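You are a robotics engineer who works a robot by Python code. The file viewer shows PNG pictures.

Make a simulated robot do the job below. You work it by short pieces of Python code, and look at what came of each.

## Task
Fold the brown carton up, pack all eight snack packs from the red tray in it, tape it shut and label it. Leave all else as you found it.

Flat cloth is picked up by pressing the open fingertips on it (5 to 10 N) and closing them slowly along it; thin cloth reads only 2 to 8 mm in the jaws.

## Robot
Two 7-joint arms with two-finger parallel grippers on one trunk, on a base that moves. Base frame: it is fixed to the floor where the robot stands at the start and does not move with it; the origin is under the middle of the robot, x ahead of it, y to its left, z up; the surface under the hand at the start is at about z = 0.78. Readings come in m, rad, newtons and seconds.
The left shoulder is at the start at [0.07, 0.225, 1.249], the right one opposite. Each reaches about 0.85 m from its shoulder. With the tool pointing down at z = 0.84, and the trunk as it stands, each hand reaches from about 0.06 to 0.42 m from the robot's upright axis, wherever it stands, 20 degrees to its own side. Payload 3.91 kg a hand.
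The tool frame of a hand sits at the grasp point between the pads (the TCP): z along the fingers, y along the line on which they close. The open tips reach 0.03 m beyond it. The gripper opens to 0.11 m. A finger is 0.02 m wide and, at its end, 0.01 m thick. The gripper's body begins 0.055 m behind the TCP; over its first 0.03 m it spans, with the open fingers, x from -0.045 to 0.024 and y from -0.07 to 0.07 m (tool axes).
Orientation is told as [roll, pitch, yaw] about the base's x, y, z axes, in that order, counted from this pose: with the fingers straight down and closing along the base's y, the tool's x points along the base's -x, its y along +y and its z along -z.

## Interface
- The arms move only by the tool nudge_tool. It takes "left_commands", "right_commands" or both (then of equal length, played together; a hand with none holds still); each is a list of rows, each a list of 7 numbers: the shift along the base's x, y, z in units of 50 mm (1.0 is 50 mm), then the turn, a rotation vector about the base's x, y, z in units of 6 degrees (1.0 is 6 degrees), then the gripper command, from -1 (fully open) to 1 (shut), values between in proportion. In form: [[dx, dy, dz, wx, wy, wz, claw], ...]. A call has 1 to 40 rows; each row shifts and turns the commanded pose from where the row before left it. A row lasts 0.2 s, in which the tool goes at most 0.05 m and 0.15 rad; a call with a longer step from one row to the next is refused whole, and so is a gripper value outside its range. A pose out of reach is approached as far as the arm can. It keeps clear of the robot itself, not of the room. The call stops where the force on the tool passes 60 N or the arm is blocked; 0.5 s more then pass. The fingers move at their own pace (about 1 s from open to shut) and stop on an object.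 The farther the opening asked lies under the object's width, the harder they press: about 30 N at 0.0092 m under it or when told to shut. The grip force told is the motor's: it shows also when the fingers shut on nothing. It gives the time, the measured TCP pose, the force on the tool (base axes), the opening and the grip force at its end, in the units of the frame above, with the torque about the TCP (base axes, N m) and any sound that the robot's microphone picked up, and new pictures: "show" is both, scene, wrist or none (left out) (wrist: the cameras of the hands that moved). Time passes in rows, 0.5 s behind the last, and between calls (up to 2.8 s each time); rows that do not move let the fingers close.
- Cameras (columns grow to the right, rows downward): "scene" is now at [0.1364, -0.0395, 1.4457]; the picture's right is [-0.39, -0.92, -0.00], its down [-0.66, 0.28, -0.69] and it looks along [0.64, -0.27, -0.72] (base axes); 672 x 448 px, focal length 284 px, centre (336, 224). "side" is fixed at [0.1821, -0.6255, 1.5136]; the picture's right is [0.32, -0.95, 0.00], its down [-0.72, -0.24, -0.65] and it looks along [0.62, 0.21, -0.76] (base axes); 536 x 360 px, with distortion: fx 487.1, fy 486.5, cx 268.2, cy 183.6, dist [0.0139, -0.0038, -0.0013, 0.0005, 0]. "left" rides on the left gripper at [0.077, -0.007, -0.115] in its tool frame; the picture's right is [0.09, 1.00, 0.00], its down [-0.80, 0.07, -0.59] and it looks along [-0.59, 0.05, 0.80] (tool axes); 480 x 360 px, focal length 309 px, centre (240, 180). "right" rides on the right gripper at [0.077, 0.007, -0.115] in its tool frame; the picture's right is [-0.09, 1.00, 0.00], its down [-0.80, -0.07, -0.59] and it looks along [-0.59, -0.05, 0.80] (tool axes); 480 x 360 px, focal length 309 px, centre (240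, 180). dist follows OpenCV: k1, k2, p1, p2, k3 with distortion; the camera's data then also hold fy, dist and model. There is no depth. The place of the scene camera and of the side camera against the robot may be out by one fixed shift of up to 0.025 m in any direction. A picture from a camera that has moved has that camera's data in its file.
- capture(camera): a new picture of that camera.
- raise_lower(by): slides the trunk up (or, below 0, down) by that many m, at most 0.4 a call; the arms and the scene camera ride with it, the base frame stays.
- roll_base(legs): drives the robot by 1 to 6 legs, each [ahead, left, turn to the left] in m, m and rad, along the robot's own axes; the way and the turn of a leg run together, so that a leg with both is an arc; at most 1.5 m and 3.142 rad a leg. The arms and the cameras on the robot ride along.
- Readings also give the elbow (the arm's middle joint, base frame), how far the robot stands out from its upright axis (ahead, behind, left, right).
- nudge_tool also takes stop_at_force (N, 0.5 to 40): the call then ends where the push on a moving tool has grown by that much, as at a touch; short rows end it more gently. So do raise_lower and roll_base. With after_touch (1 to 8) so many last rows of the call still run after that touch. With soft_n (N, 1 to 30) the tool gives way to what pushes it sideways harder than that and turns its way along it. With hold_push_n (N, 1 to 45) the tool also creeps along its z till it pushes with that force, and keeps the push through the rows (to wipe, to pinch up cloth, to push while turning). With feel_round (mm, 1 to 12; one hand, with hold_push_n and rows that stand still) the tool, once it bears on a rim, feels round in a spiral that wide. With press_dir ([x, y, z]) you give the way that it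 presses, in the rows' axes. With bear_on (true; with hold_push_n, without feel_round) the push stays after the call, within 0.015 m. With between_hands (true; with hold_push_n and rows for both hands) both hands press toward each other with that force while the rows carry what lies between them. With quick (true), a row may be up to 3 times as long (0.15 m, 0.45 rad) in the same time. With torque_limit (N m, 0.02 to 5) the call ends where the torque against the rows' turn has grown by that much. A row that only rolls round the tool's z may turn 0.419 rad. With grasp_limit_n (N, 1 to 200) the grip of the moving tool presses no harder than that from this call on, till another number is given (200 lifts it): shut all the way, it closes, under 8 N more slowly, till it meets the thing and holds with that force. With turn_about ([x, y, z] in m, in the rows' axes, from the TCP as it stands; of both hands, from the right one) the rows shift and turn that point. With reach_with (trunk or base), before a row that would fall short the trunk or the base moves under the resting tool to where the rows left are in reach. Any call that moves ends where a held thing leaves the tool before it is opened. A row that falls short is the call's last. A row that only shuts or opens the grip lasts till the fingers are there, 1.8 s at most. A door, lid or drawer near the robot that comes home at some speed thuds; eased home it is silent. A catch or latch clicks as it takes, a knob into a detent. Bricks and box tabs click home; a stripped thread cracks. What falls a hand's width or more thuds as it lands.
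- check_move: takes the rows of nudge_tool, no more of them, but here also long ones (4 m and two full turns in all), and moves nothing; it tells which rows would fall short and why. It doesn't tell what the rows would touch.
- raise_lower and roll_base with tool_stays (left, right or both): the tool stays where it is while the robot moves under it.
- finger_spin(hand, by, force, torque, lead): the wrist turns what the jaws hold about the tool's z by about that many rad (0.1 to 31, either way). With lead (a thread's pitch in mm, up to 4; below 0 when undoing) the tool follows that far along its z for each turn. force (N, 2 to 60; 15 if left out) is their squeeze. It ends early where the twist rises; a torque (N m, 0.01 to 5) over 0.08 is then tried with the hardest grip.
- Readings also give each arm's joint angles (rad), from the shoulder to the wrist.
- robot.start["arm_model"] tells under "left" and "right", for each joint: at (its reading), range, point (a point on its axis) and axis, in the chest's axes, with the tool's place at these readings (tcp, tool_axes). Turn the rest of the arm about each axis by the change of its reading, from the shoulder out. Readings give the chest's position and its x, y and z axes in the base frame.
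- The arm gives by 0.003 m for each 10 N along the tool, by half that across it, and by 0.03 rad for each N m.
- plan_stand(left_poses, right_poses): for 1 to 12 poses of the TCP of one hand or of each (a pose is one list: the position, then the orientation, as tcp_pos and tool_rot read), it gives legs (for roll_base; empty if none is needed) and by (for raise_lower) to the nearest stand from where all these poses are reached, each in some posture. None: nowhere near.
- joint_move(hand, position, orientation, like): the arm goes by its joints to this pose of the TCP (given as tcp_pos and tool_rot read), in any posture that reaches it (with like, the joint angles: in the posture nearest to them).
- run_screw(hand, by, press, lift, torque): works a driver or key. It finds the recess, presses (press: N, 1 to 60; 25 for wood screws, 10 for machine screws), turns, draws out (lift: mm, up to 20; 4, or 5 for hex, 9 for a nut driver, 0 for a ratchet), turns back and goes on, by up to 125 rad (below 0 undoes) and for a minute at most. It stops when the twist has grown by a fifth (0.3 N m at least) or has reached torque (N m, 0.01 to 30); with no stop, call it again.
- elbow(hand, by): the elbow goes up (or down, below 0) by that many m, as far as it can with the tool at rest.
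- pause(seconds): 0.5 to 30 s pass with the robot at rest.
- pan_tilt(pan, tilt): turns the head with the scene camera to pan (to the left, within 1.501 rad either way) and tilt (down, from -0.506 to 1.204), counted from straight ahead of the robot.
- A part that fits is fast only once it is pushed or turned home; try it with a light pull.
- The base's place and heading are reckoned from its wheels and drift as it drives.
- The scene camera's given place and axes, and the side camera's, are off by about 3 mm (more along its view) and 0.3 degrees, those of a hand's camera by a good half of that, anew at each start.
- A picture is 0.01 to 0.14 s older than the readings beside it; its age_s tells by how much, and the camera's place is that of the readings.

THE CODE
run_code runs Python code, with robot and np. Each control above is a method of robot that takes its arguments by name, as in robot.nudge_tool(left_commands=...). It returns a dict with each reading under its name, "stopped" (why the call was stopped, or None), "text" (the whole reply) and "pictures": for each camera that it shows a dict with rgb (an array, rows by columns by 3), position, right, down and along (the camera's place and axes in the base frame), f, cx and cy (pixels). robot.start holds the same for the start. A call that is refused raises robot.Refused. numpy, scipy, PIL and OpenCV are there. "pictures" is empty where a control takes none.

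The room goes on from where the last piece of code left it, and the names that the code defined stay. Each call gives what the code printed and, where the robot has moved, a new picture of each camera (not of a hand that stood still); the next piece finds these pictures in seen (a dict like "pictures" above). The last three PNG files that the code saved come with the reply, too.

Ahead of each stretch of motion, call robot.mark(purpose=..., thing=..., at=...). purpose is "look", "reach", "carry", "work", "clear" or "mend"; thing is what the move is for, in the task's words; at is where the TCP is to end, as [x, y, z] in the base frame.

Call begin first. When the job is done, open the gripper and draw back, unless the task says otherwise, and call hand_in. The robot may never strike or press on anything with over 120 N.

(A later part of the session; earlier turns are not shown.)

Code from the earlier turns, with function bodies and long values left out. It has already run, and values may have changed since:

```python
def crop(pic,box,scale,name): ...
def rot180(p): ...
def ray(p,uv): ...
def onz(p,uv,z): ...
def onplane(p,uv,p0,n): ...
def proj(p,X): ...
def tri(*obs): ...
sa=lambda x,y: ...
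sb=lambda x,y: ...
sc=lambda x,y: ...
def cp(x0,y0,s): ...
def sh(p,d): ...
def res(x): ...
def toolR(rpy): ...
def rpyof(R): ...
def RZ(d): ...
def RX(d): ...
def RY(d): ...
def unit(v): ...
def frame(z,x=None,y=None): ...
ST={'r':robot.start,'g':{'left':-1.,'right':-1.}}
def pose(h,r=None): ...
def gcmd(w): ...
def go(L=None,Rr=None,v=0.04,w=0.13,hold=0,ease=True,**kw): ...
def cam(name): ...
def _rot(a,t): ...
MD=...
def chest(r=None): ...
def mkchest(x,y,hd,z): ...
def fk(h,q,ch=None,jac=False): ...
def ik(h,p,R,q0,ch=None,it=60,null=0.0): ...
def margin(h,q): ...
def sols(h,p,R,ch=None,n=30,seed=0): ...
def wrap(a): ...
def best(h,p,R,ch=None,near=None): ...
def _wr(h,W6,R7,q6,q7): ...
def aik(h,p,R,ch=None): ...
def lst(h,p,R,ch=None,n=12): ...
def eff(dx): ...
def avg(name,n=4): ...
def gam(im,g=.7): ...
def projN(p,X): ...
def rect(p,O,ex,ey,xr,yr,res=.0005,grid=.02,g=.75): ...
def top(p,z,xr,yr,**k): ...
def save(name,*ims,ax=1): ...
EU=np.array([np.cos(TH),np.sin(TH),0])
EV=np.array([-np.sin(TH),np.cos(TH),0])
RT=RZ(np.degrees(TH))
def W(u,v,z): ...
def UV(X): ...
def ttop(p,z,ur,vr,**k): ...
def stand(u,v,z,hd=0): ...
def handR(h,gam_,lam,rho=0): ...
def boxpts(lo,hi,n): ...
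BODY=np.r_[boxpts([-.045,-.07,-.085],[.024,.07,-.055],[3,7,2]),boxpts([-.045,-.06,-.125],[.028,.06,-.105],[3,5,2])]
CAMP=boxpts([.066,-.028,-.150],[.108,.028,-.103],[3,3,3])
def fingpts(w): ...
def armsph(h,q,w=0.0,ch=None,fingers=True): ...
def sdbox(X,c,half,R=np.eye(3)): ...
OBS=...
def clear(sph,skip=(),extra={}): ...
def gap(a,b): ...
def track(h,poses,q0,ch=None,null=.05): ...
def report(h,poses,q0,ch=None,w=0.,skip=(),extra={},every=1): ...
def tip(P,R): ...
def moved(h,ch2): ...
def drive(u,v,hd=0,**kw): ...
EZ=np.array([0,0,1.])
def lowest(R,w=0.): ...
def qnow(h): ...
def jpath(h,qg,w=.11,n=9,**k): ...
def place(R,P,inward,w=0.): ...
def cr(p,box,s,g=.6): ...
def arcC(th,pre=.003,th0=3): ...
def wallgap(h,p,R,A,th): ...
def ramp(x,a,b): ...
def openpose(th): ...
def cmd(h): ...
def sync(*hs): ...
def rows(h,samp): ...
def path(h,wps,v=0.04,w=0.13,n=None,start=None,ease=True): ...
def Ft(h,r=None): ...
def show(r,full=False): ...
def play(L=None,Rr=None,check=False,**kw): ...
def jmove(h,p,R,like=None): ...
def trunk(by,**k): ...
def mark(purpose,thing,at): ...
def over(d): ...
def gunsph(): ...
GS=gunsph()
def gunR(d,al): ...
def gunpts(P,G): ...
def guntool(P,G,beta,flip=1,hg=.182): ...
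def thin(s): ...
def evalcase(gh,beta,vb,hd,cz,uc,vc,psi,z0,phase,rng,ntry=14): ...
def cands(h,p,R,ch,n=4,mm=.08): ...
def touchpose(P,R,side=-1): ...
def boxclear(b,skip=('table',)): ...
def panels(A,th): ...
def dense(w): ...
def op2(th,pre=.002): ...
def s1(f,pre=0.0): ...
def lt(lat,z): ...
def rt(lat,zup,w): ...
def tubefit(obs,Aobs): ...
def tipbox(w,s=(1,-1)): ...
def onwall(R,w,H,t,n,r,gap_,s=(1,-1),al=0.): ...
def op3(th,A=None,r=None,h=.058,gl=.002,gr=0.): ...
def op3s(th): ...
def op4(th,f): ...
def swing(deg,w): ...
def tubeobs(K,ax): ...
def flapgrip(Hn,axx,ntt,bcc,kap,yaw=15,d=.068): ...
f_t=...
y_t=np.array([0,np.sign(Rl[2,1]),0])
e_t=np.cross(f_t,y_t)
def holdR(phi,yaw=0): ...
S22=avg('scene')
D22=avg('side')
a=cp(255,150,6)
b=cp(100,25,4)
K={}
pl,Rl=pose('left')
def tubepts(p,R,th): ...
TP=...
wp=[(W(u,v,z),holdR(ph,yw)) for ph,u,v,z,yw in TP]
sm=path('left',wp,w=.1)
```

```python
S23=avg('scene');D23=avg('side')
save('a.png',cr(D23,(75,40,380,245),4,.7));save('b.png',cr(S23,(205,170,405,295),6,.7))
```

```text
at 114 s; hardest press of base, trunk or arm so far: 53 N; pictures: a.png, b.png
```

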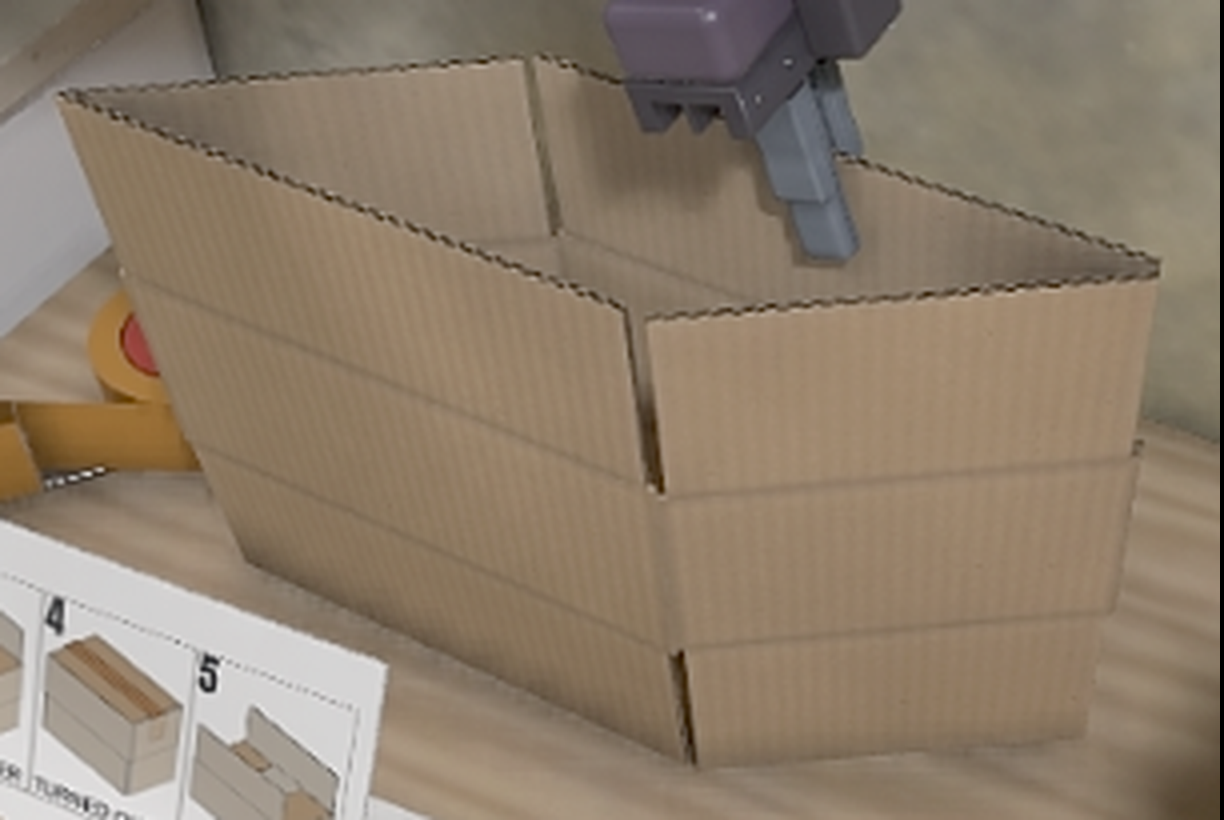

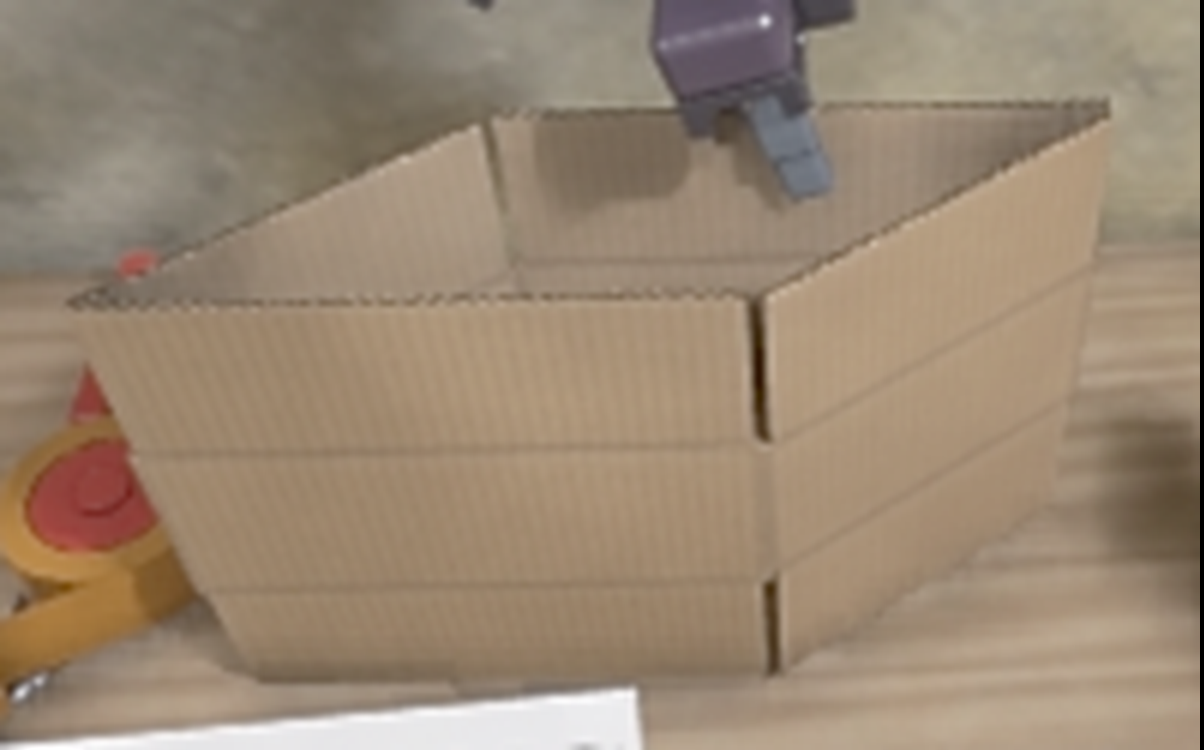

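```python
a=cp(205,170,6);b=cp(75,40,4);K={};pl,Rl=pose('left')
for k,o in{'A':[(S23,a(72,305)),(D23,b(59,96))],'B':[(S23,a(491,117)),(D23,b(537,56))],'C':[(S23,a(1109,103)),(D23,b(1160,263))],'D':[(S23,a(748,296)),(D23,b(625,310))],'Ab':[(S23,a(258,680)),(D23,b(247,562))],'Db':[(S23,a(768,674)),(D23,b(688,763))],'Cb':[(S23,a(1052,503)),(D23,b(1086,735))]}.items():
    X,e=tri(*o);K[k]=X;print(k,UV(X),e)
print(UV(pl))
```

```text
A [ 0.6976 -0.0469  1.0626] [0.0001, 0.0001]
B [ 0.8035 -0.1894  1.0636] [0.0003, 0.0003]
C [ 0.8003 -0.4426  1.0683] [0.0003, 0.0003]
D [ 0.6964 -0.2949  1.0641] [0.0004, 0.0004]
Ab [ 0.7154 -0.0481  0.7824] [0.0009, 0.0009]
Db [ 0.7122 -0.299   0.7873] [0.0002, 0.0002]
Cb [ 0.8058 -0.4492  0.7976] [0.0011, 0.0011]
[ 0.7977 -0.3088  1.0602]
at 114 s; hardest press of base, trunk or arm so far: 53 N; pictures: none, as the robot has not moved
```

```python
s=cam('scene'); d=cam('side'); l=cam('left'); r_=cam('right')
save('a.png',cr(s,(0,0,672,448),2,0.8))
save('b.png',cr(d,(0,0,536,360),2.5,0.8))
save('c.png',cr(l,(0,0,480,360),1.5,0.8),cr(r_,(0,0,480,360),1.5,0.8))
```

```text
at 114 s; hardest press of base, trunk or arm so far: 53 N; pictures: a.png, b.png, c.png
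```

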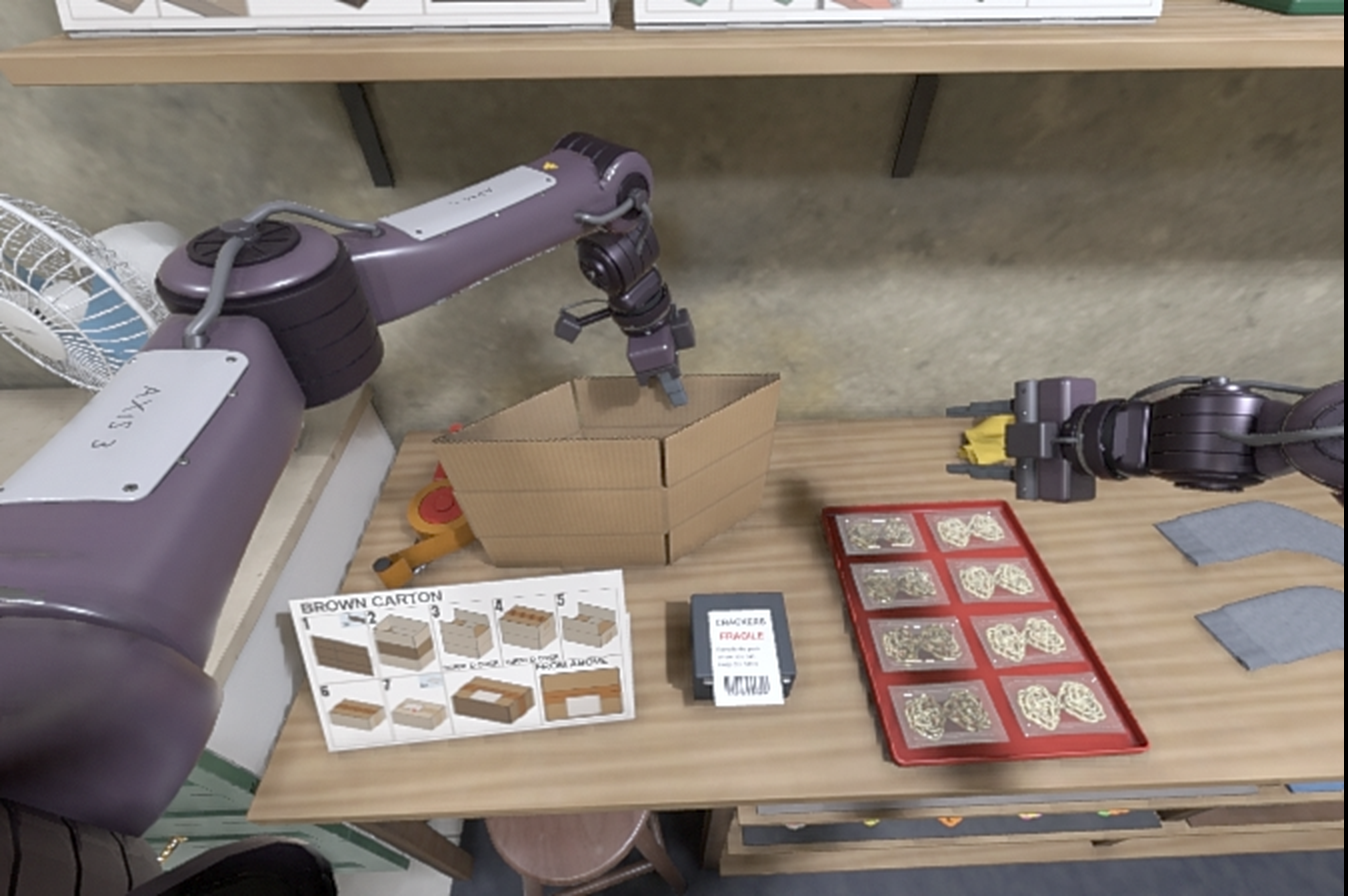

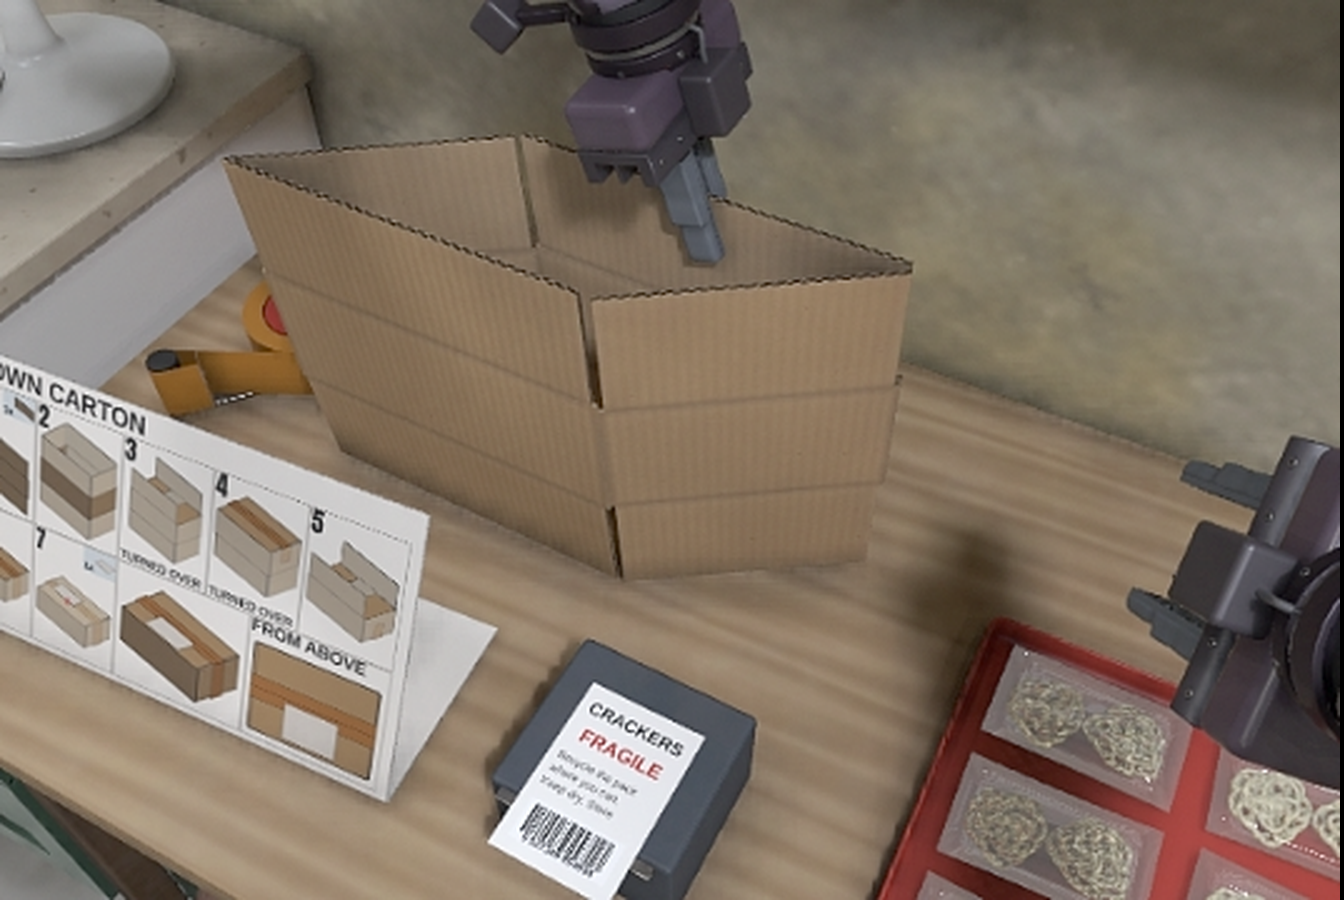

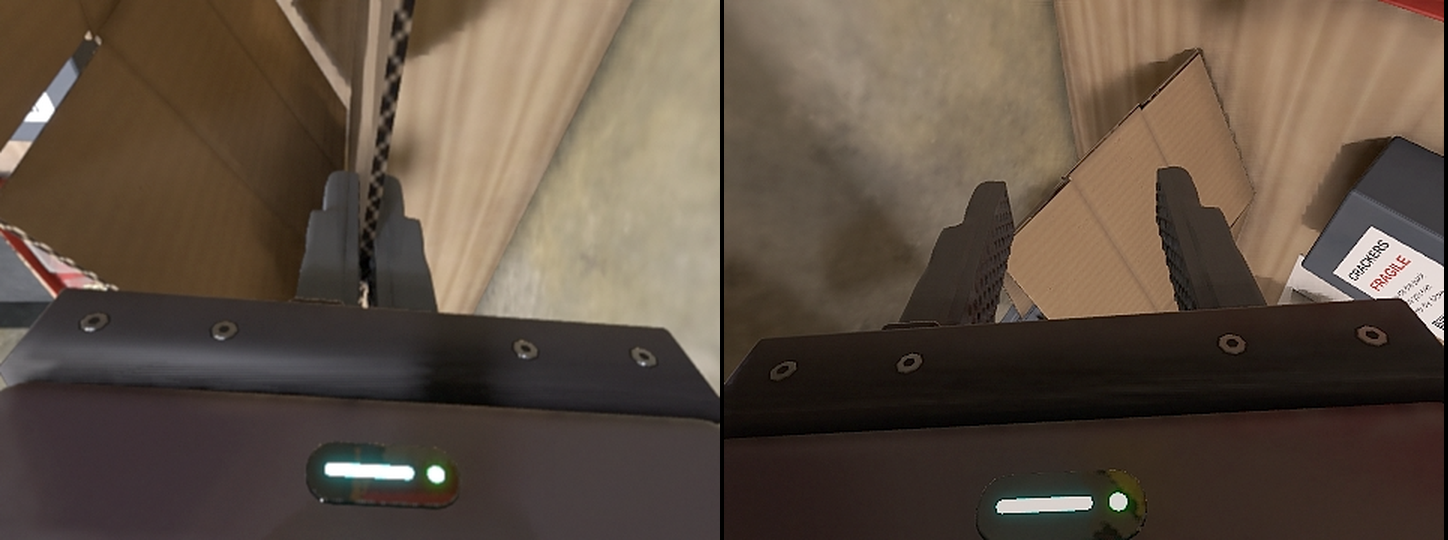

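```python
np.set_printoptions(precision=3,suppress=True,linewidth=170)
for h in ['left','right']:
    p,R=pose(h); print(h,UV(p)); print(RT.T@R)
    c=cmd(h); print('cmd',UV(c[0]),c[2] if len(c)>2 else None)
print('holdR90'); print(RT.T@holdR(90,0))
print('holdR86'); print(RT.T@holdR(86,0))
for a in [(0,0,0),(20,0,0),(0,20,0),(0,0,90),(20,20,90)]:
    print('right',a); print(RT.T@handR('right',*a))
for a in [(0,0,0),(0,20,0),(0,0,90)]:
    print('left',a); print(RT.T@handR('left',*a))
print(f_t,e_t,y_t)
print(OBS)
import time
print(ST.keys())
```

```text
left [ 0.798 -0.309  1.06 ]
[[ 0.022  0.998  0.064]
 [ 0.955 -0.002 -0.296]
 [-0.296  0.068 -0.953]]
cmd [ 0.798 -0.31   1.06 ] None
right [ 0.66  -0.623  1.091]
[[ 0.297 -0.706  0.643]
 [-0.907  0.002  0.422]
 [-0.299 -0.708 -0.64 ]]
cmd [ 0.66  -0.623  1.091] None
holdR90
[[ 0.     1.     0.   ]
 [ 0.951  0.    -0.309]
 [-0.309  0.    -0.951]]
holdR86
[[ 0.022  0.998  0.066]
 [ 0.951  0.    -0.309]
 [-0.308  0.07  -0.949]]
right (0, 0, 0)
[[-0. -1.  0.]
 [-1.  0.  0.]
 [ 0.  0. -1.]]
right (20, 0, 0)
[[-0.    -0.94   0.342]
 [-1.     0.    -0.   ]
 [-0.    -0.342 -0.94 ]]
right (0, 20, 0)
[[-0.    -1.     0.   ]
 [-0.94   0.     0.342]
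 [-0.342  0.    -0.94 ]]
right (0, 0, 90)
[[-1.  0.  0.]
 [-0.  1.  0.]
 [ 0.  0. -1.]]
right (20, 20, 90)
[[-0.94  -0.117  0.321]
 [ 0.     0.94   0.342]
 [-0.342  0.321 -0.883]]
left (0, 0, 0)
[[-0.  1.  0.]
 [ 1.  0.  0.]
 [ 0.  0. -1.]]
left (0, 20, 0)
[[-0.     1.    -0.   ]
 [ 0.94   0.    -0.342]
 [-0.342 -0.    -0.94 ]]
left (0, 0, 90)
[[-1.  0.  0.]
 [-0.  1.  0.]
 [ 0.  0. -1.]]
[0.309 0.    0.951] [-0.951  0.     0.309] [0. 1. 0.]
{'card': (array([ 0.534, -0.076,  0.867]), [0.181, 0.102, 0.002], array([[-0.081,  0.484,  0.871],
       [ 0.997,  0.047,  0.067],
       [-0.008,  0.874, -0.487]])), 'counter': ([0.72, 0.68, 0.46], [0.32, 0.5, 0.46], array([[1., 0., 0.],
       [0., 1., 0.],
       [0., 0., 1.]])), 'wall': ([1.52, 0, 1], [0.5, 3, 2], array([[1., 0., 0.],
       [0., 1., 0.],
       [0., 0., 1.]])), 'table': ([0.71, -1, 0.39], [0.31, 1.17, 0.39], array([[1., 0., 0.],
       [0., 1., 0.],
       [0., 0., 1.]])), 'disp': ([0.565, -0.39, 0.817], [0.063, 0.06, 0.038], array([[1., 0., 0.],
       [0., 1., 0.],
       [0., 0., 1.]])), 'label': ([0.5, -0.393, 0.853], [0.025, 0.04, 0.002], array([[1., 0., 0.],
       [0., 1., 0.],
       [0., 0., 1.]])), 'tray': ([0.62, -0.7, 0.79], [0.19, 0.16, 0.012], array([[1., 0., 0.],
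       [0., 1., 0.],
       [0., 0., 1.]])), 'gun': ([0.797, 0.037, 0.808], [0.05, 0.05, 0.029], array([[1., 0., 0.],
       [0., 1., 0.],
       [0., 0., 1.]])), 'handle': ([0.92, 0.065, 0.805], [0.065, 0.011, 0.02], array([[1., 0., 0.],
       [0., 1., 0.],
       [0., 0., 1.]])), 'shelf': ([0.88, -0.6, 1.405], [0.143, 0.77, 0.011], array([[1., 0., 0.],
       [0., 1., 0.],
       [0., 0., 1.]])), 'br1': ([1.01, 0.056, 1.305], [0.012, 0.015, 0.09], array([[1., 0., 0.],
       [0., 1., 0.],
       [0., 0., 1.]])), 'br2': ([1.01, -0.616, 1.305], [0.012, 0.015, 0.09], array([[1., 0., 0.],
       [0., 1., 0.],
       [0., 0., 1.]])), 'gun2': ([0.715, 0.07, 0.808], [0.04, 0.04, 0.027], array([[1., 0., 0.],
       [0., 1., 0.],
       [0., 0., 1.]])), 'br3': ([0.89, 0.056, 1.383], [0.13, 0.015, 0.012], array([[1., 0., 0.],
       [0., 1., 0.],
       [0., 0., 1.]])), 'br4': ([0.89, -0.616, 1.383], [0.13, 0.015, 0.012], array([[1., 0., 0.],
       [0., 1., 0.],
       [0., 0., 1.]]))}
dict_keys(['r', 'g', 'c'])
at 114 s; hardest press of base, trunk or arm so far: 53 N; pictures: none, as the robot has not moved
```

```python
print(BODY.min(0),BODY.max(0),CAMP.min(0),CAMP.max(0))
print(MD['left']['rg'].T, MD['right']['rg'].T)
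print(GS)
```

```text
[-0.045 -0.07  -0.125] [ 0.028  0.07  -0.055] [ 0.066 -0.028 -0.15 ] [ 0.108  0.028 -0.103]
[[-1.152 -0.401 -2.566  0.035 -1.466 -2.007 -3.002]
 [ 2.967  2.566  2.566  2.513  1.466  2.007  3.002]] [[-1.152 -0.401 -2.566  0.035 -1.466 -2.007 -3.002]
 [ 2.967  2.566  2.566  2.513  1.466  2.007  3.002]]
[[ 0.     0.    -0.013  0.013]
 [ 0.012  0.018 -0.013  0.011]
 [ 0.03   0.04  -0.013  0.011]
 [ 0.045  0.07  -0.013  0.011]
 [ 0.03   0.008 -0.021  0.008]
 [ 0.143  0.059 -0.014  0.016]
 [ 0.136  0.082 -0.014  0.016]
 [ 0.117  0.096 -0.014  0.016]
 [ 0.092  0.096 -0.014  0.016]
 [ 0.073  0.082 -0.014  0.016]
 [ 0.066  0.059 -0.014  0.016]
 [ 0.073  0.036 -0.014  0.016]
 [ 0.092  0.022 -0.014  0.016]
 [ 0.117  0.022 -0.014  0.016]
 [ 0.136  0.036 -0.014  0.016]
 [ 0.     0.     0.013  0.013]
 [ 0.012  0.018  0.013  0.011]
 [ 0.03   0.04   0.013  0.011]
 [ 0.045  0.07   0.013  0.011]
 [ 0.03   0.008  0.005  0.008]
 [ 0.143  0.059  0.014  0.016]
 [ 0.136  0.082  0.014  0.016]
 [ 0.117  0.096  0.014  0.016]
 [ 0.092  0.096  0.014  0.016]
 [ 0.073  0.082  0.014  0.016]
 [ 0.066  0.059  0.014  0.016]
 [ 0.073  0.036  0.014  0.016]
 [ 0.092  0.022  0.014  0.016]
 [ 0.117  0.022  0.014  0.016]
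 [ 0.136  0.036  0.014  0.016]
 [ 0.175  0.035  0.     0.019]
 [ 0.195  0.035  0.     0.019]
 [ 0.215  0.035  0.     0.019]
 [ 0.235  0.035  0.     0.019]
 [ 0.255  0.035  0.     0.019]
 [ 0.275  0.035  0.     0.019]]
at 114 s; hardest press of base, trunk or arm so far: 53 N; pictures: none, as the robot has not moved
```

```python
print(fk('left',qnow('left'))[2][1]@RT, fk('right',qnow('right'))[2][1]@RT)
LL,WW=.262,.18
def flapboxes(uc,vc,zh=.972,fl=.087,longonly=True):
    I=np.eye(3)
    return {'nearflap':([uc-WW/2,vc,(zh+fl+.78)/2],[.002,LL/2,(zh+fl-.78)/2],I),'farflap':([uc+WW/2,vc,(zh+fl+.78)/2],[.002,LL/2,(zh+fl-.78)/2],I)}
uc,vc=.75,-.29
ex=flapboxes(uc,vc)
def foldpose(h,phi,r,R,du=0,zh=.968,uc=uc,vc=vc):
    s=1 if h=='left' else -1
    a=np.radians(phi)
    P=W(uc+du,vc+s*(LL/2-r*np.sin(a)),zh+r*np.cos(a))
    nrm=s*np.cos(a)*EV+np.sin(a)*EZ   # outer normal of the flap
    F=fingpts(0.)@R.T;lo=F[np.argmin(F@nrm)]
    lo=lo-EU*(lo@EU)+EU*(.03*R[:,2]@EU)
    return P+.0015*nrm-lo,R
for hd in(-18,-10,0):
  for cz in(1.325,1.25):
    ch=stand(.105,-.287,cz,hd)
    for h in('left','right'):
        res=[]
        for g in(0,10,15,20,25):
          for lam in(10,20,30):
            for rho in(-90,-45,0,45,90):
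              for du in(0,.02):
                R=handR(h,g,lam,rho)
                p,_=foldpose(h,130,.06,R,du);q,m,E=best(h,p,R,ch)
                if q is None: continue
                p2,_=foldpose(h,0,.07,R,du);q2,e,_=ik(h,p2,R,q,ch)
                c=clear(armsph(h,q,0,ch),(),ex)
                res.append((round(min(m,margin(h,q2))*.05+min(c[0],.03)-e*5,4),g,lam,rho,du,round(m,2),round(margin(h,q2),2),round(e,3),c))
        res.sort(reverse=True);print(hd,cz,h,res[:2])
```

```text
[ 0.245 -0.101  1.323] [ 0.105 -0.528  1.322]
-18 1.325 left [(np.float64(0.0378), 15, 10, -90, 0.02, np.float64(0.5), 0.28, np.float64(0.0), (0.024, 'farflap')), (np.float64(0.0353), 15, 20, -90, 0.02, np.float64(0.51), 0.29, np.float64(0.0), (0.021, 'farflap'))]
-18 1.325 right [(np.float64(0.0094), 20, 30, 90, 0, np.float64(0.05), 0.56, np.float64(0.0), (0.007, 'nearflap')), (np.float64(0.0071), 25, 30, -45, 0.02, np.float64(0.03), 0.56, np.float64(0.0), (0.006, 'nearflap'))]
-18 1.25 left [(np.float64(0.0357), 15, 10, -90, 0.02, np.float64(0.46), 0.24, np.float64(0.0), (0.024, 'farflap')), (np.float64(0.035), 15, 20, -90, 0.02, np.float64(0.53), 0.28, np.float64(0.0), (0.021, 'farflap'))]
-18 1.25 right [(np.float64(0.0162), 20, 30, -90, 0.02, np.float64(0.03), 0.48, np.float64(0.0), (0.015, 'nearflap')), (np.float64(0.0132), 20, 30, 90, 0, np.float64(0.13), 0.56, np.float64(0.0), (0.007, 'nearflap'))]
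-10 1.325 left [(np.float64(0.0374), 15, 10, -90, 0.02, np.float64(0.46), 0.27, np.float64(0.0), (0.024, 'farflap')), (np.float64(0.0343), 15, 30, -90, 0.02, np.float64(0.51), 0.31, np.float64(0.0), (0.019, 'farflap'))]
-10 1.325 right [(np.float64(0.028), 15, 30, -90, 0.02, np.float64(0.17), 0.58, np.float64(0.0), (0.02, 'farflap')), (np.float64(0.0278), 20, 30, -90, 0.02, np.float64(0.26), 0.6, np.float64(0.0), (0.015, 'nearflap'))]
-10 1.25 left [(np.float64(0.0403), 15, 10, -90, 0.02, np.float64(0.51), 0.33, np.float64(0.0), (0.024, 'farflap')), (np.float64(0.0343), 15, 20, -90, 0.02, np.float64(0.47), 0.27, np.float64(0.0), (0.021, 'farflap'))]
-10 1.25 right [(np.float64(0.0319), 15, 30, -90, 0.02, np.float64(0.24), 0.6, np.float64(0.0), (0.02, 'farflap')), (np.float64(0.0313), 20, 30, -90, 0.02, np.float64(0.33), 0.51, np.float64(0.0), (0.015, 'nearflap'))]
0 1.325 left [(np.float64(0.0382), 10, 30, -45, 0.02, np.float64(0.45), 0.53, np.float64(0.0), (0.016, 'nearflap')), (np.float64(0.0349), 15, 20, -90, 0.02, np.float64(0.46), 0.28, np.float64(0.0), (0.021, 'farflap'))]
0 1.325 right [(np.float64(0.0384), 10, 30, -45, 0.02, np.float64(0.45), 0.46, np.float64(0.0), (0.016, 'nearflap')), (np.float64(0.0361), 15, 20, -90, 0.02, np.float64(0.47), 0.28, np.float64(0.0), (0.022, 'farflap'))]
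0 1.25 left [(np.float64(0.0389), 0, 30, 0, 0, np.float64(0.42), 0.45, np.float64(0.0), (0.018, 'nearflap')), (np.float64(0.036), 15, 10, -90, 0.02, np.float64(0.39), 0.24, np.float64(0.0), (0.024, 'farflap'))]
0 1.25 right [(np.float64(0.0382), 0, 30, 0, 0, np.float64(0.43), 0.45, np.float64(0.0), (0.017, 'nearflap')), (np.float64(0.0361), 15, 10, -90, 0.02, np.float64(0.39), 0.24, np.float64(0.0), (0.024, 'farflap'))]
at 114 s; hardest press of base, trunk or arm so far: 53 N; pictures: none, as the robot has not moved
```

```python
for hd in(-18,-12,-6):
  for cz in (1.325,1.25):
    ch=stand(.105,-.287,cz,hd)
    o=[]
    for u in(.80,.82,.83,.84,.85):
        q,e,_=ik('left',W(u,-.28,1.052),holdR(89,0),qnow('left'),ch);o.append((u,round(e,3),round(q[3],2)))
    print(hd,cz,o)
s=avg('scene');d=avg('side')
save('a.png',ttop(s,.781,(.42,.9),(-.62,.12),res=.0007),ttop(d,.781,(.42,.9),(-.62,.12),res=.0007),ax=0)
save('b.png',ttop(s,.855,(.42,.7),(-.55,-.2),res=.0005),ttop(d,.855,(.42,.7),(-.55,-.2),res=.0005))
```

```text
-18 1.325 [(0.8, np.float64(0.0), np.float64(0.8)), (0.82, np.float64(0.0), np.float64(0.55)), (0.83, np.float64(0.0), np.float64(0.33)), (0.84, np.float64(0.0), np.float64(0.27)), (0.85, np.float64(0.0), np.float64(0.28))]
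-18 1.25 [(0.8, np.float64(0.0), np.float64(0.78)), (0.82, np.float64(0.0), np.float64(0.52)), (0.83, np.float64(0.0), np.float64(0.32)), (0.84, np.float64(0.0), np.float64(0.32)), (0.85, np.float64(0.0), np.float64(0.33))]
-12 1.325 [(0.8, np.float64(0.0), np.float64(0.48)), (0.82, np.float64(0.0), np.float64(0.28)), (0.83, np.float64(0.0), np.float64(0.28)), (0.84, np.float64(0.0), np.float64(0.24)), (0.85, np.float64(0.04), np.float64(0.53))]
-12 1.25 [(0.8, np.float64(0.0), np.float64(0.45)), (0.82, np.float64(0.0), np.float64(0.33)), (0.83, np.float64(0.0), np.float64(0.33)), (0.84, np.float64(0.0), np.float64(0.33)), (0.85, np.float64(0.039), np.float64(0.53))]
-6 1.325 [(0.8, np.float64(0.0), np.float64(0.28)), (0.82, np.float64(0.001), np.float64(0.32)), (0.83, np.float64(0.043), np.float64(0.53)), (0.84, np.float64(0.056), np.float64(0.53)), (0.85, np.float64(0.069), np.float64(0.53))]
-6 1.25 [(0.8, np.float64(0.0), np.float64(0.33)), (0.82, np.float64(0.003), np.float64(0.4)), (0.83, np.float64(0.044), np.float64(0.53)), (0.84, np.float64(0.061), np.float64(0.53)), (0.85, np.float64(0.069), np.float64(0.53))]
at 114 s; hardest press of base, trunk or arm so far: 53 N; pictures: a.png, b.png
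```

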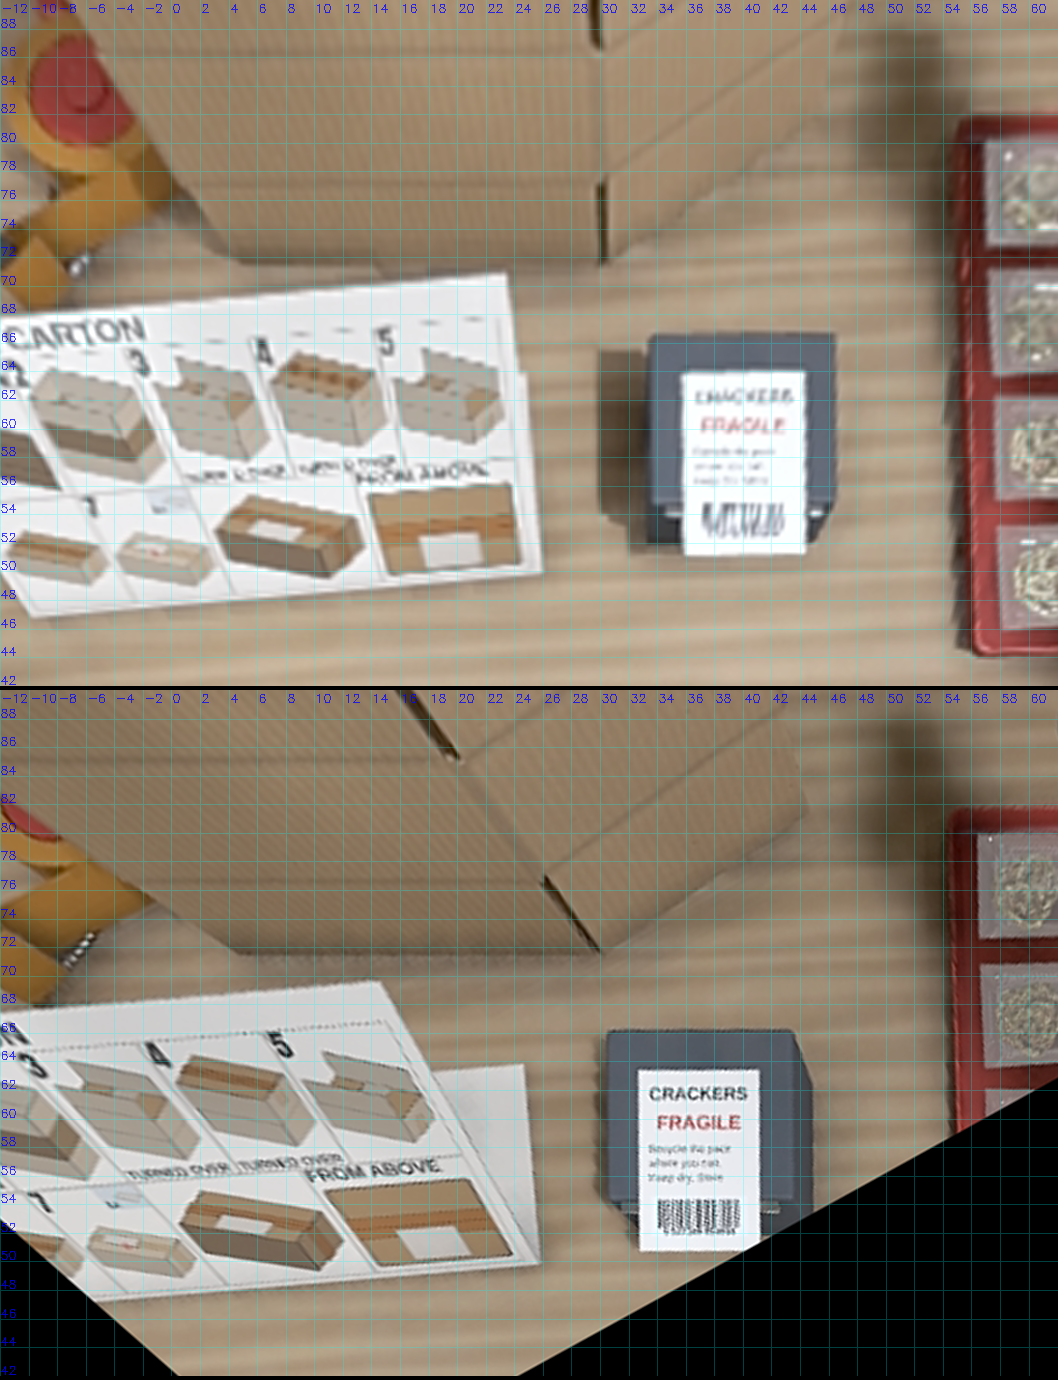

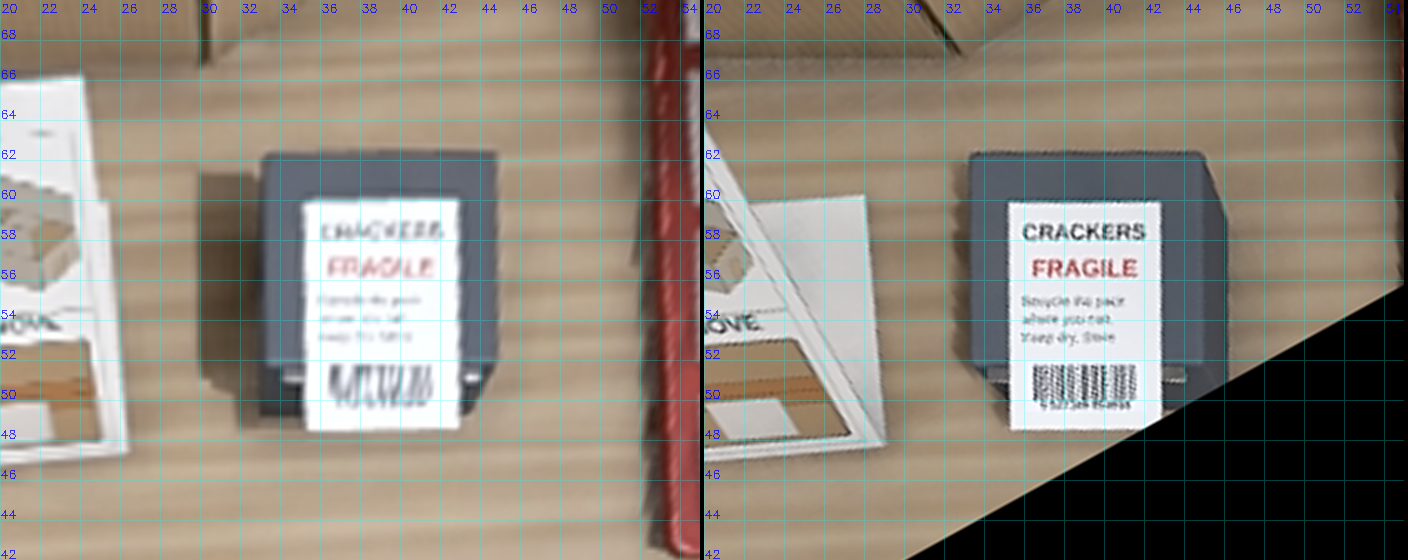

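```python
WW=.177;LL=.26
def dense_f(w=0.):
    return np.concatenate([boxpts([-.01,min(s*w/2,s*(w/2+.011)),-.055],[.01,max(s*w/2,s*(w/2+.011)),.03],[2,2,35]) for s in(1,-1)])
DF=dense_f()
def hook(C,th,R,r=.11,depth=.024,off=0.,ztop=1.06):
    a=np.radians(th);t=-np.sin(a)*EU+np.cos(a)*EV;n=np.cos(a)*EU+np.sin(a)*EV
    F=DF@R.T;z=ztop-depth-F[:,2].min();G=F[F[:,2]+z<ztop];i=np.argmin(G@n)
    p=W(C[0],C[1],z)+t*(r-G.mean(0)@t)+n*(.0015+off-G[i]@n)
    return p
def walls(C,th,ztop=1.06):
    a=np.radians(th);t=np.array([-np.sin(a),np.cos(a),0]);n=np.array([np.cos(a),np.sin(a),0]);I=np.eye(3);C=np.array([C[0],C[1],(ztop+.78)/2]);hz=(ztop-.78)/2;v=np.array([0,1.,0])
    M=np.c_[t,n,np.cross(t,n)]
    return {'far':(C+v*LL/2,[.0015,LL/2,hz],I),'near':(C+t*WW+v*LL/2,[.0015,LL/2,hz],I),'rightw':(C+t*WW/2,[WW/2,.0015,hz],M),'leftw':(C+t*WW/2+v*LL,[WW/2,.0015,hz],M)}
C0=(.80,-.446);C1=(.828,-.412)
SL0=armsph('left',qnow('left'))
qL1,_,_=ik('left',W(.828,-.275,1.052),holdR(89,0),qnow('left'));SL1=armsph('left',qL1)
res=[]
for g in(25,35,45):
  for lam in(20,30,40):
    for rho in(0,30,60,90):
      for r in(.08,.10,.12):
        R=handR('right',g,lam,rho);q=qnow('right');sc=[]
        for C,th,off,SL in((C0,36,.012,SL0),(C1,60,0,SL1),(C1,90,0,SL1),(C1,115,0,SL1)):
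            p=hook(C,th,R,r,off=off);q,e,_=ik('right',p,R,q)
            S=armsph('right',q);w_=walls(C,th);Sb=armsph('right',q,fingers=False)
            sc.append((e,margin('right',q),gap(S,SL),clear(S,('rightw',),w_)[0],clear(Sb,(),w_)[0]))
        sc=np.array(sc);res.append((round(min(sc[:,2].min(),sc[:,3].min()+.01,sc[:,4].min()+.005)+.03*min(sc[:,1].min(),.4)-5*sc[:,0].max(),4),g,lam,rho,r,sc[:,1:].min(0)))
res.sort(key=lambda x:-x[0])
for x in res[:8]:print(x)
```

```text
(np.float64(0.0257), 45, 20, 60, 0.1, array([0.408, 0.014, 0.008, 0.018]))
(np.float64(0.0253), 45, 20, 60, 0.12, array([0.402, 0.014, 0.015, 0.023]))
(np.float64(0.0243), 45, 20, 30, 0.1, array([0.437, 0.013, 0.008, 0.011]))
(np.float64(0.0233), 45, 30, 60, 0.1, array([0.417, 0.012, 0.006, 0.016]))
(np.float64(0.0231), 35, 20, 30, 0.1, array([0.327, 0.014, 0.011, 0.022]))
(np.float64(0.0228), 45, 30, 60, 0.08, array([0.418, 0.015, 0.001, 0.014]))
(np.float64(0.022), 45, 30, 0, 0.12, array([0.482, 0.011, 0.017, 0.024]))
(np.float64(0.0219), 45, 20, 60, 0.08, array([0.412, 0.015, 0.001, 0.014]))
at 114 s; hardest press of base, trunk or arm so far: 53 N; pictures: none, as the robot has not moved
```

```python
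Rh=handR('right',45,20,60)
ph=hook(C0,36,Rh,.115,off=.010,ztop=1.063,depth=.026)
print(UV(ph))
a=np.radians(36);n36=np.cos(a)*EU+np.sin(a)*EV
wps=[(ph-.05*n36-.03*EV+.046*EZ,Rh,0.),(ph-.012*n36+.036*EZ,Rh,0.),(ph,Rh,0.)]
S=path('right',wps,v=.035)
t=track('right',[(s[0],s[1]) for s in S],qnow('right'))
w_=walls(C0,36,1.064)
for s,(q,e) in zip(S,t):
    wd=(1-s[2])*.055
    sp=armsph('right',q,wd);sp=np.r_[sp,np.c_[dense_f(wd)@s[1].T+s[0],np.zeros(len(DF))]]
    print(UV(s[0]),q.round(2),round(e,3),round(gap(sp,SL0),3),clear(sp,(),w_),round(wd,3))
```

```text
[ 0.75  -0.338  1.066]
[ 0.663 -0.609  1.092] [ 0.86  0.74 -0.69  1.56 -1.04 -0.18 -0.06] 0.0 0.256 (0.175, 'rightw') 0.047
[ 0.669 -0.581  1.095] [ 0.85  0.68 -0.69  1.58 -1.04 -0.26  0.09] 0.0 0.232 (0.153, 'rightw') 0.041
[ 0.675 -0.554  1.097] [ 0.85  0.61 -0.69  1.6  -1.05 -0.34  0.24] 0.0 0.203 (0.131, 'rightw') 0.035
[ 0.681 -0.526  1.1  ] [ 0.86  0.54 -0.7   1.6  -1.05 -0.42  0.39] 0.0 0.172 (0.11, 'rightw') 0.028
[ 0.687 -0.498  1.102] [ 0.86  0.47 -0.71  1.6  -1.05 -0.5   0.53] 0.0 0.142 (0.092, 'rightw') 0.022
[ 0.694 -0.47   1.105] [ 0.87  0.39 -0.72  1.58 -1.05 -0.58  0.67] 0.0 0.113 (0.075, 'rightw') 0.016
[ 0.7   -0.443  1.108] [ 0.87  0.31 -0.72  1.55 -1.05 -0.65  0.8 ] 0.0 0.085 (0.057, 'rightw') 0.01
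[ 0.706 -0.415  1.11 ] [ 0.88  0.23 -0.73  1.52 -1.04 -0.73  0.92] 0.0 0.058 (0.042, 'rightw') 0.004
[ 0.716 -0.386  1.11 ] [ 0.9   0.15 -0.75  1.45 -1.   -0.78  0.97] 0.0 0.034 (0.023, 'rightw') 0.0
[ 0.734 -0.357  1.104] [ 0.93  0.07 -0.8   1.35 -0.91 -0.78  0.92] 0.0 0.011 (0.017, 'rightw') 0.0
[ 0.746 -0.341  1.082] [ 0.93  0.03 -0.86  1.26 -0.81 -0.75  0.86] 0.0 0.008 (0.014, 'rightw') 0.0
[ 0.75  -0.338  1.066] [ 0.93  0.03 -0.89  1.22 -0.75 -0.72  0.82] 0.0 0.014 (0.005, 'rightw') 0.0
at 114 s; hardest press of base, trunk or arm so far: 53 N; pictures: none, as the robot has not moved
```

```python
def handboxes(p,R,w=0.):
    """boxes in the table frame"""
    M=RT.T@R;P=UV(p);b={}
    b['body']=(P+M@[-.0105,0,-.070],[.0345,.07,.015],M)
    b['body2']=(P+M@[-.0085,0,-.105],[.0365,.07,.02],M)
    b['cam']=(P+M@[.087,0,-.1265],[.021,.028,.0235],M)
    for s in(1,-1): b['f%d'%s]=(P+M@[0,s*(w/2+.0055),-.0125],[.01,.0055,.0425],M)
    return b
HB=np.r_[boxpts([-.045,-.07,-.085],[.024,.07,-.055],[8,15,4]),boxpts([-.045,-.07,-.125],[.028,.07,-.085],[8,15,4]),boxpts([.066,-.028,-.15],[.108,.028,-.103],[4,5,4])]
def hh(p,R,w,boxes):
    o={}
    for nm,Pn in(('b',HB),('f',dense_f(w))):
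        X=(Pn@R.T+p)@RT
        for k,b in boxes.items(): o[nm+'-'+k]=float(sdbox(X,*b).min())
    k=min(o,key=o.get);return round(o[k],3),k
LB=handboxes(*pose('left'),.003)
res=[]
for g in(35,45,55):
  for lam in(10,20,30,40,50):
    for rho in(0,30,60,90):
      for r in(.08,.10,.12):
        R=handR('right',g,lam,rho);p=hook(C0,36,R,r,off=.008,ztop=1.063,depth=.022)
        a1=hh(p,R,0,LB);a2=hh(p+.03*EZ,R,0,LB);w2=dict(w_);w2.pop('rightw');a3=hh(p,R,0,w2)
        a4=min(sdbox((HB@R.T+p)@RT,*w_['rightw']))
        res.append((round(min(a1[0],a2[0],a3[0]+.005,a4+.005),3),g,lam,rho,r,a1,a2,a3,round(a4,3)))
res.sort(key=lambda x:-x[0])
for x in res[:10]:print(x)
```

```text
(0.012, 35, 40, 30, 0.1, (0.012, 'f-f-1'), (0.018, 'f-body'), (0.013, 'f-far'), np.float64(0.032))
(0.012, 35, 40, 60, 0.1, (0.012, 'b-body'), (0.018, 'b-body2'), (0.015, 'f-far'), np.float64(0.024))
(0.012, 35, 40, 90, 0.1, (0.012, 'b-body'), (0.017, 'f-body'), (0.012, 'f-far'), np.float64(0.023))
(np.float64(0.012), 35, 50, 60, 0.1, (0.015, 'f-f-1'), (0.02, 'f-body'), (0.011, 'b-far'), np.float64(0.007))
(0.011, 35, 30, 0, 0.1, (0.011, 'b-body'), (0.015, 'f-body'), (0.014, 'f-far'), np.float64(0.044))
(0.011, 35, 40, 0, 0.1, (0.011, 'f-f-1'), (0.016, 'f-body'), (0.012, 'f-far'), np.float64(0.036))
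(0.011, 45, 40, 60, 0.1, (0.011, 'f-f-1'), (0.016, 'f-f-1'), (0.009, 'f-far'), np.float64(0.02))
(0.01, 35, 50, 60, 0.12, (0.013, 'f-f-1'), (0.01, 'f-body'), (0.021, 'b-far'), np.float64(0.007))
(np.float64(0.01), 35, 50, 90, 0.1, (0.011, 'f-f-1'), (0.018, 'f-body'), (0.006, 'b-far'), np.float64(0.005))
(0.009, 35, 20, 0, 0.08, (0.01, 'b-body'), (0.019, 'b-body'), (0.004, 'f-far'), np.float64(0.046))
at 114 s; hardest press of base, trunk or arm so far: 53 N; pictures: none, as the robot has not moved
```

```python
Rh=handR('right',35,35,30)
mark('work','brown carton: set it flat and square it',W(.828,-.275,1.053))
r=go(L=[(W(.802,-.305,1.054),holdR(88,0),None),(W(.828,-.275,1.053),holdR(89.5,0),None)] if False else [(W(.802,-.305,1.054),holdR(88,0),0.),(W(.828,-.275,1.053),holdR(89.5,0),0.)],
     Rr=[(W(.715,-.41,1.102),Rh,0.)],v=.022,hold=2,check=True)
print(ST['g'])
```

```text
every row is in reach
{'left': np.float64(1.0), 'right': np.float64(0.09090909090909083)}
at 114 s; hardest press of base, trunk or arm so far: 53 N; pictures: scene, side
```

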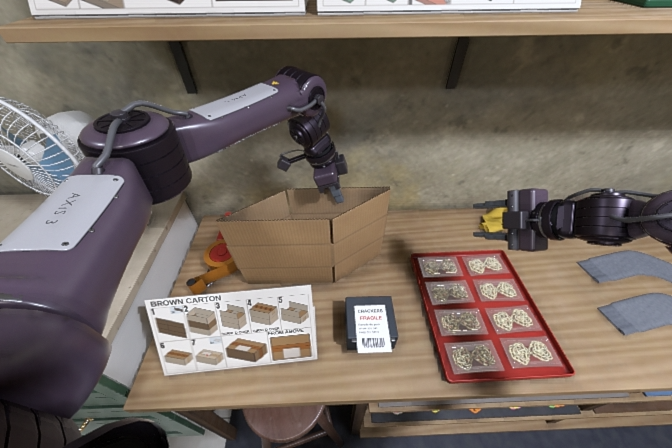

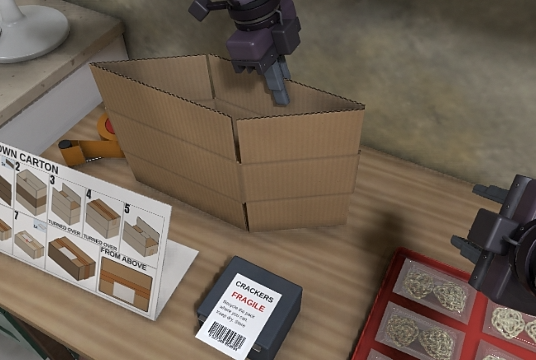

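```python
r=go(L=[(W(.802,-.305,1.054),holdR(88,0),0.),(W(.828,-.275,1.053),holdR(89.5,0),0.)],
     Rr=[(W(.715,-.41,1.102),Rh,0.)],v=.025,hold=2)
s=avg('scene');d=avg('side')
save('a.png',cr(s,(180,130,440,320),4,.8));save('b.png',cr(d,(70,20,400,260),3.5,.8))
```

```text
t 116.8 stopped None | base [0.0501, -0.3008, -0.496] chest z 1.3281
  left uvz [ 0.828 -0.276  1.052] z [ 0.01 -0.3  -0.95] F [-0.1 -0.4  0.8] T [0.07 0.05 0.06] w 0.0027 gf 29.6 q [ 1.61  0.34 -1.88  0.53 -1.26  0.54  0.59]
  right uvz [ 0.715 -0.409  1.105] z [ 0.47  0.58 -0.67] F [-0.1  0.1 -0.2] T [-0.01 -0.03  0.02] w 0.0001 gf 22.9 q [ 1.03  0.21 -0.78  1.23 -1.17 -0.32  0.52]
  dev left [ 0.  -1.4 -0.5] mm 0.4 deg
  dev right [0.1 1.2 2.8] mm 0.2 deg
at 117 s; hardest press of base, trunk or arm so far: 53 N; pictures: scene, right, left, side, a.png, b.png
```

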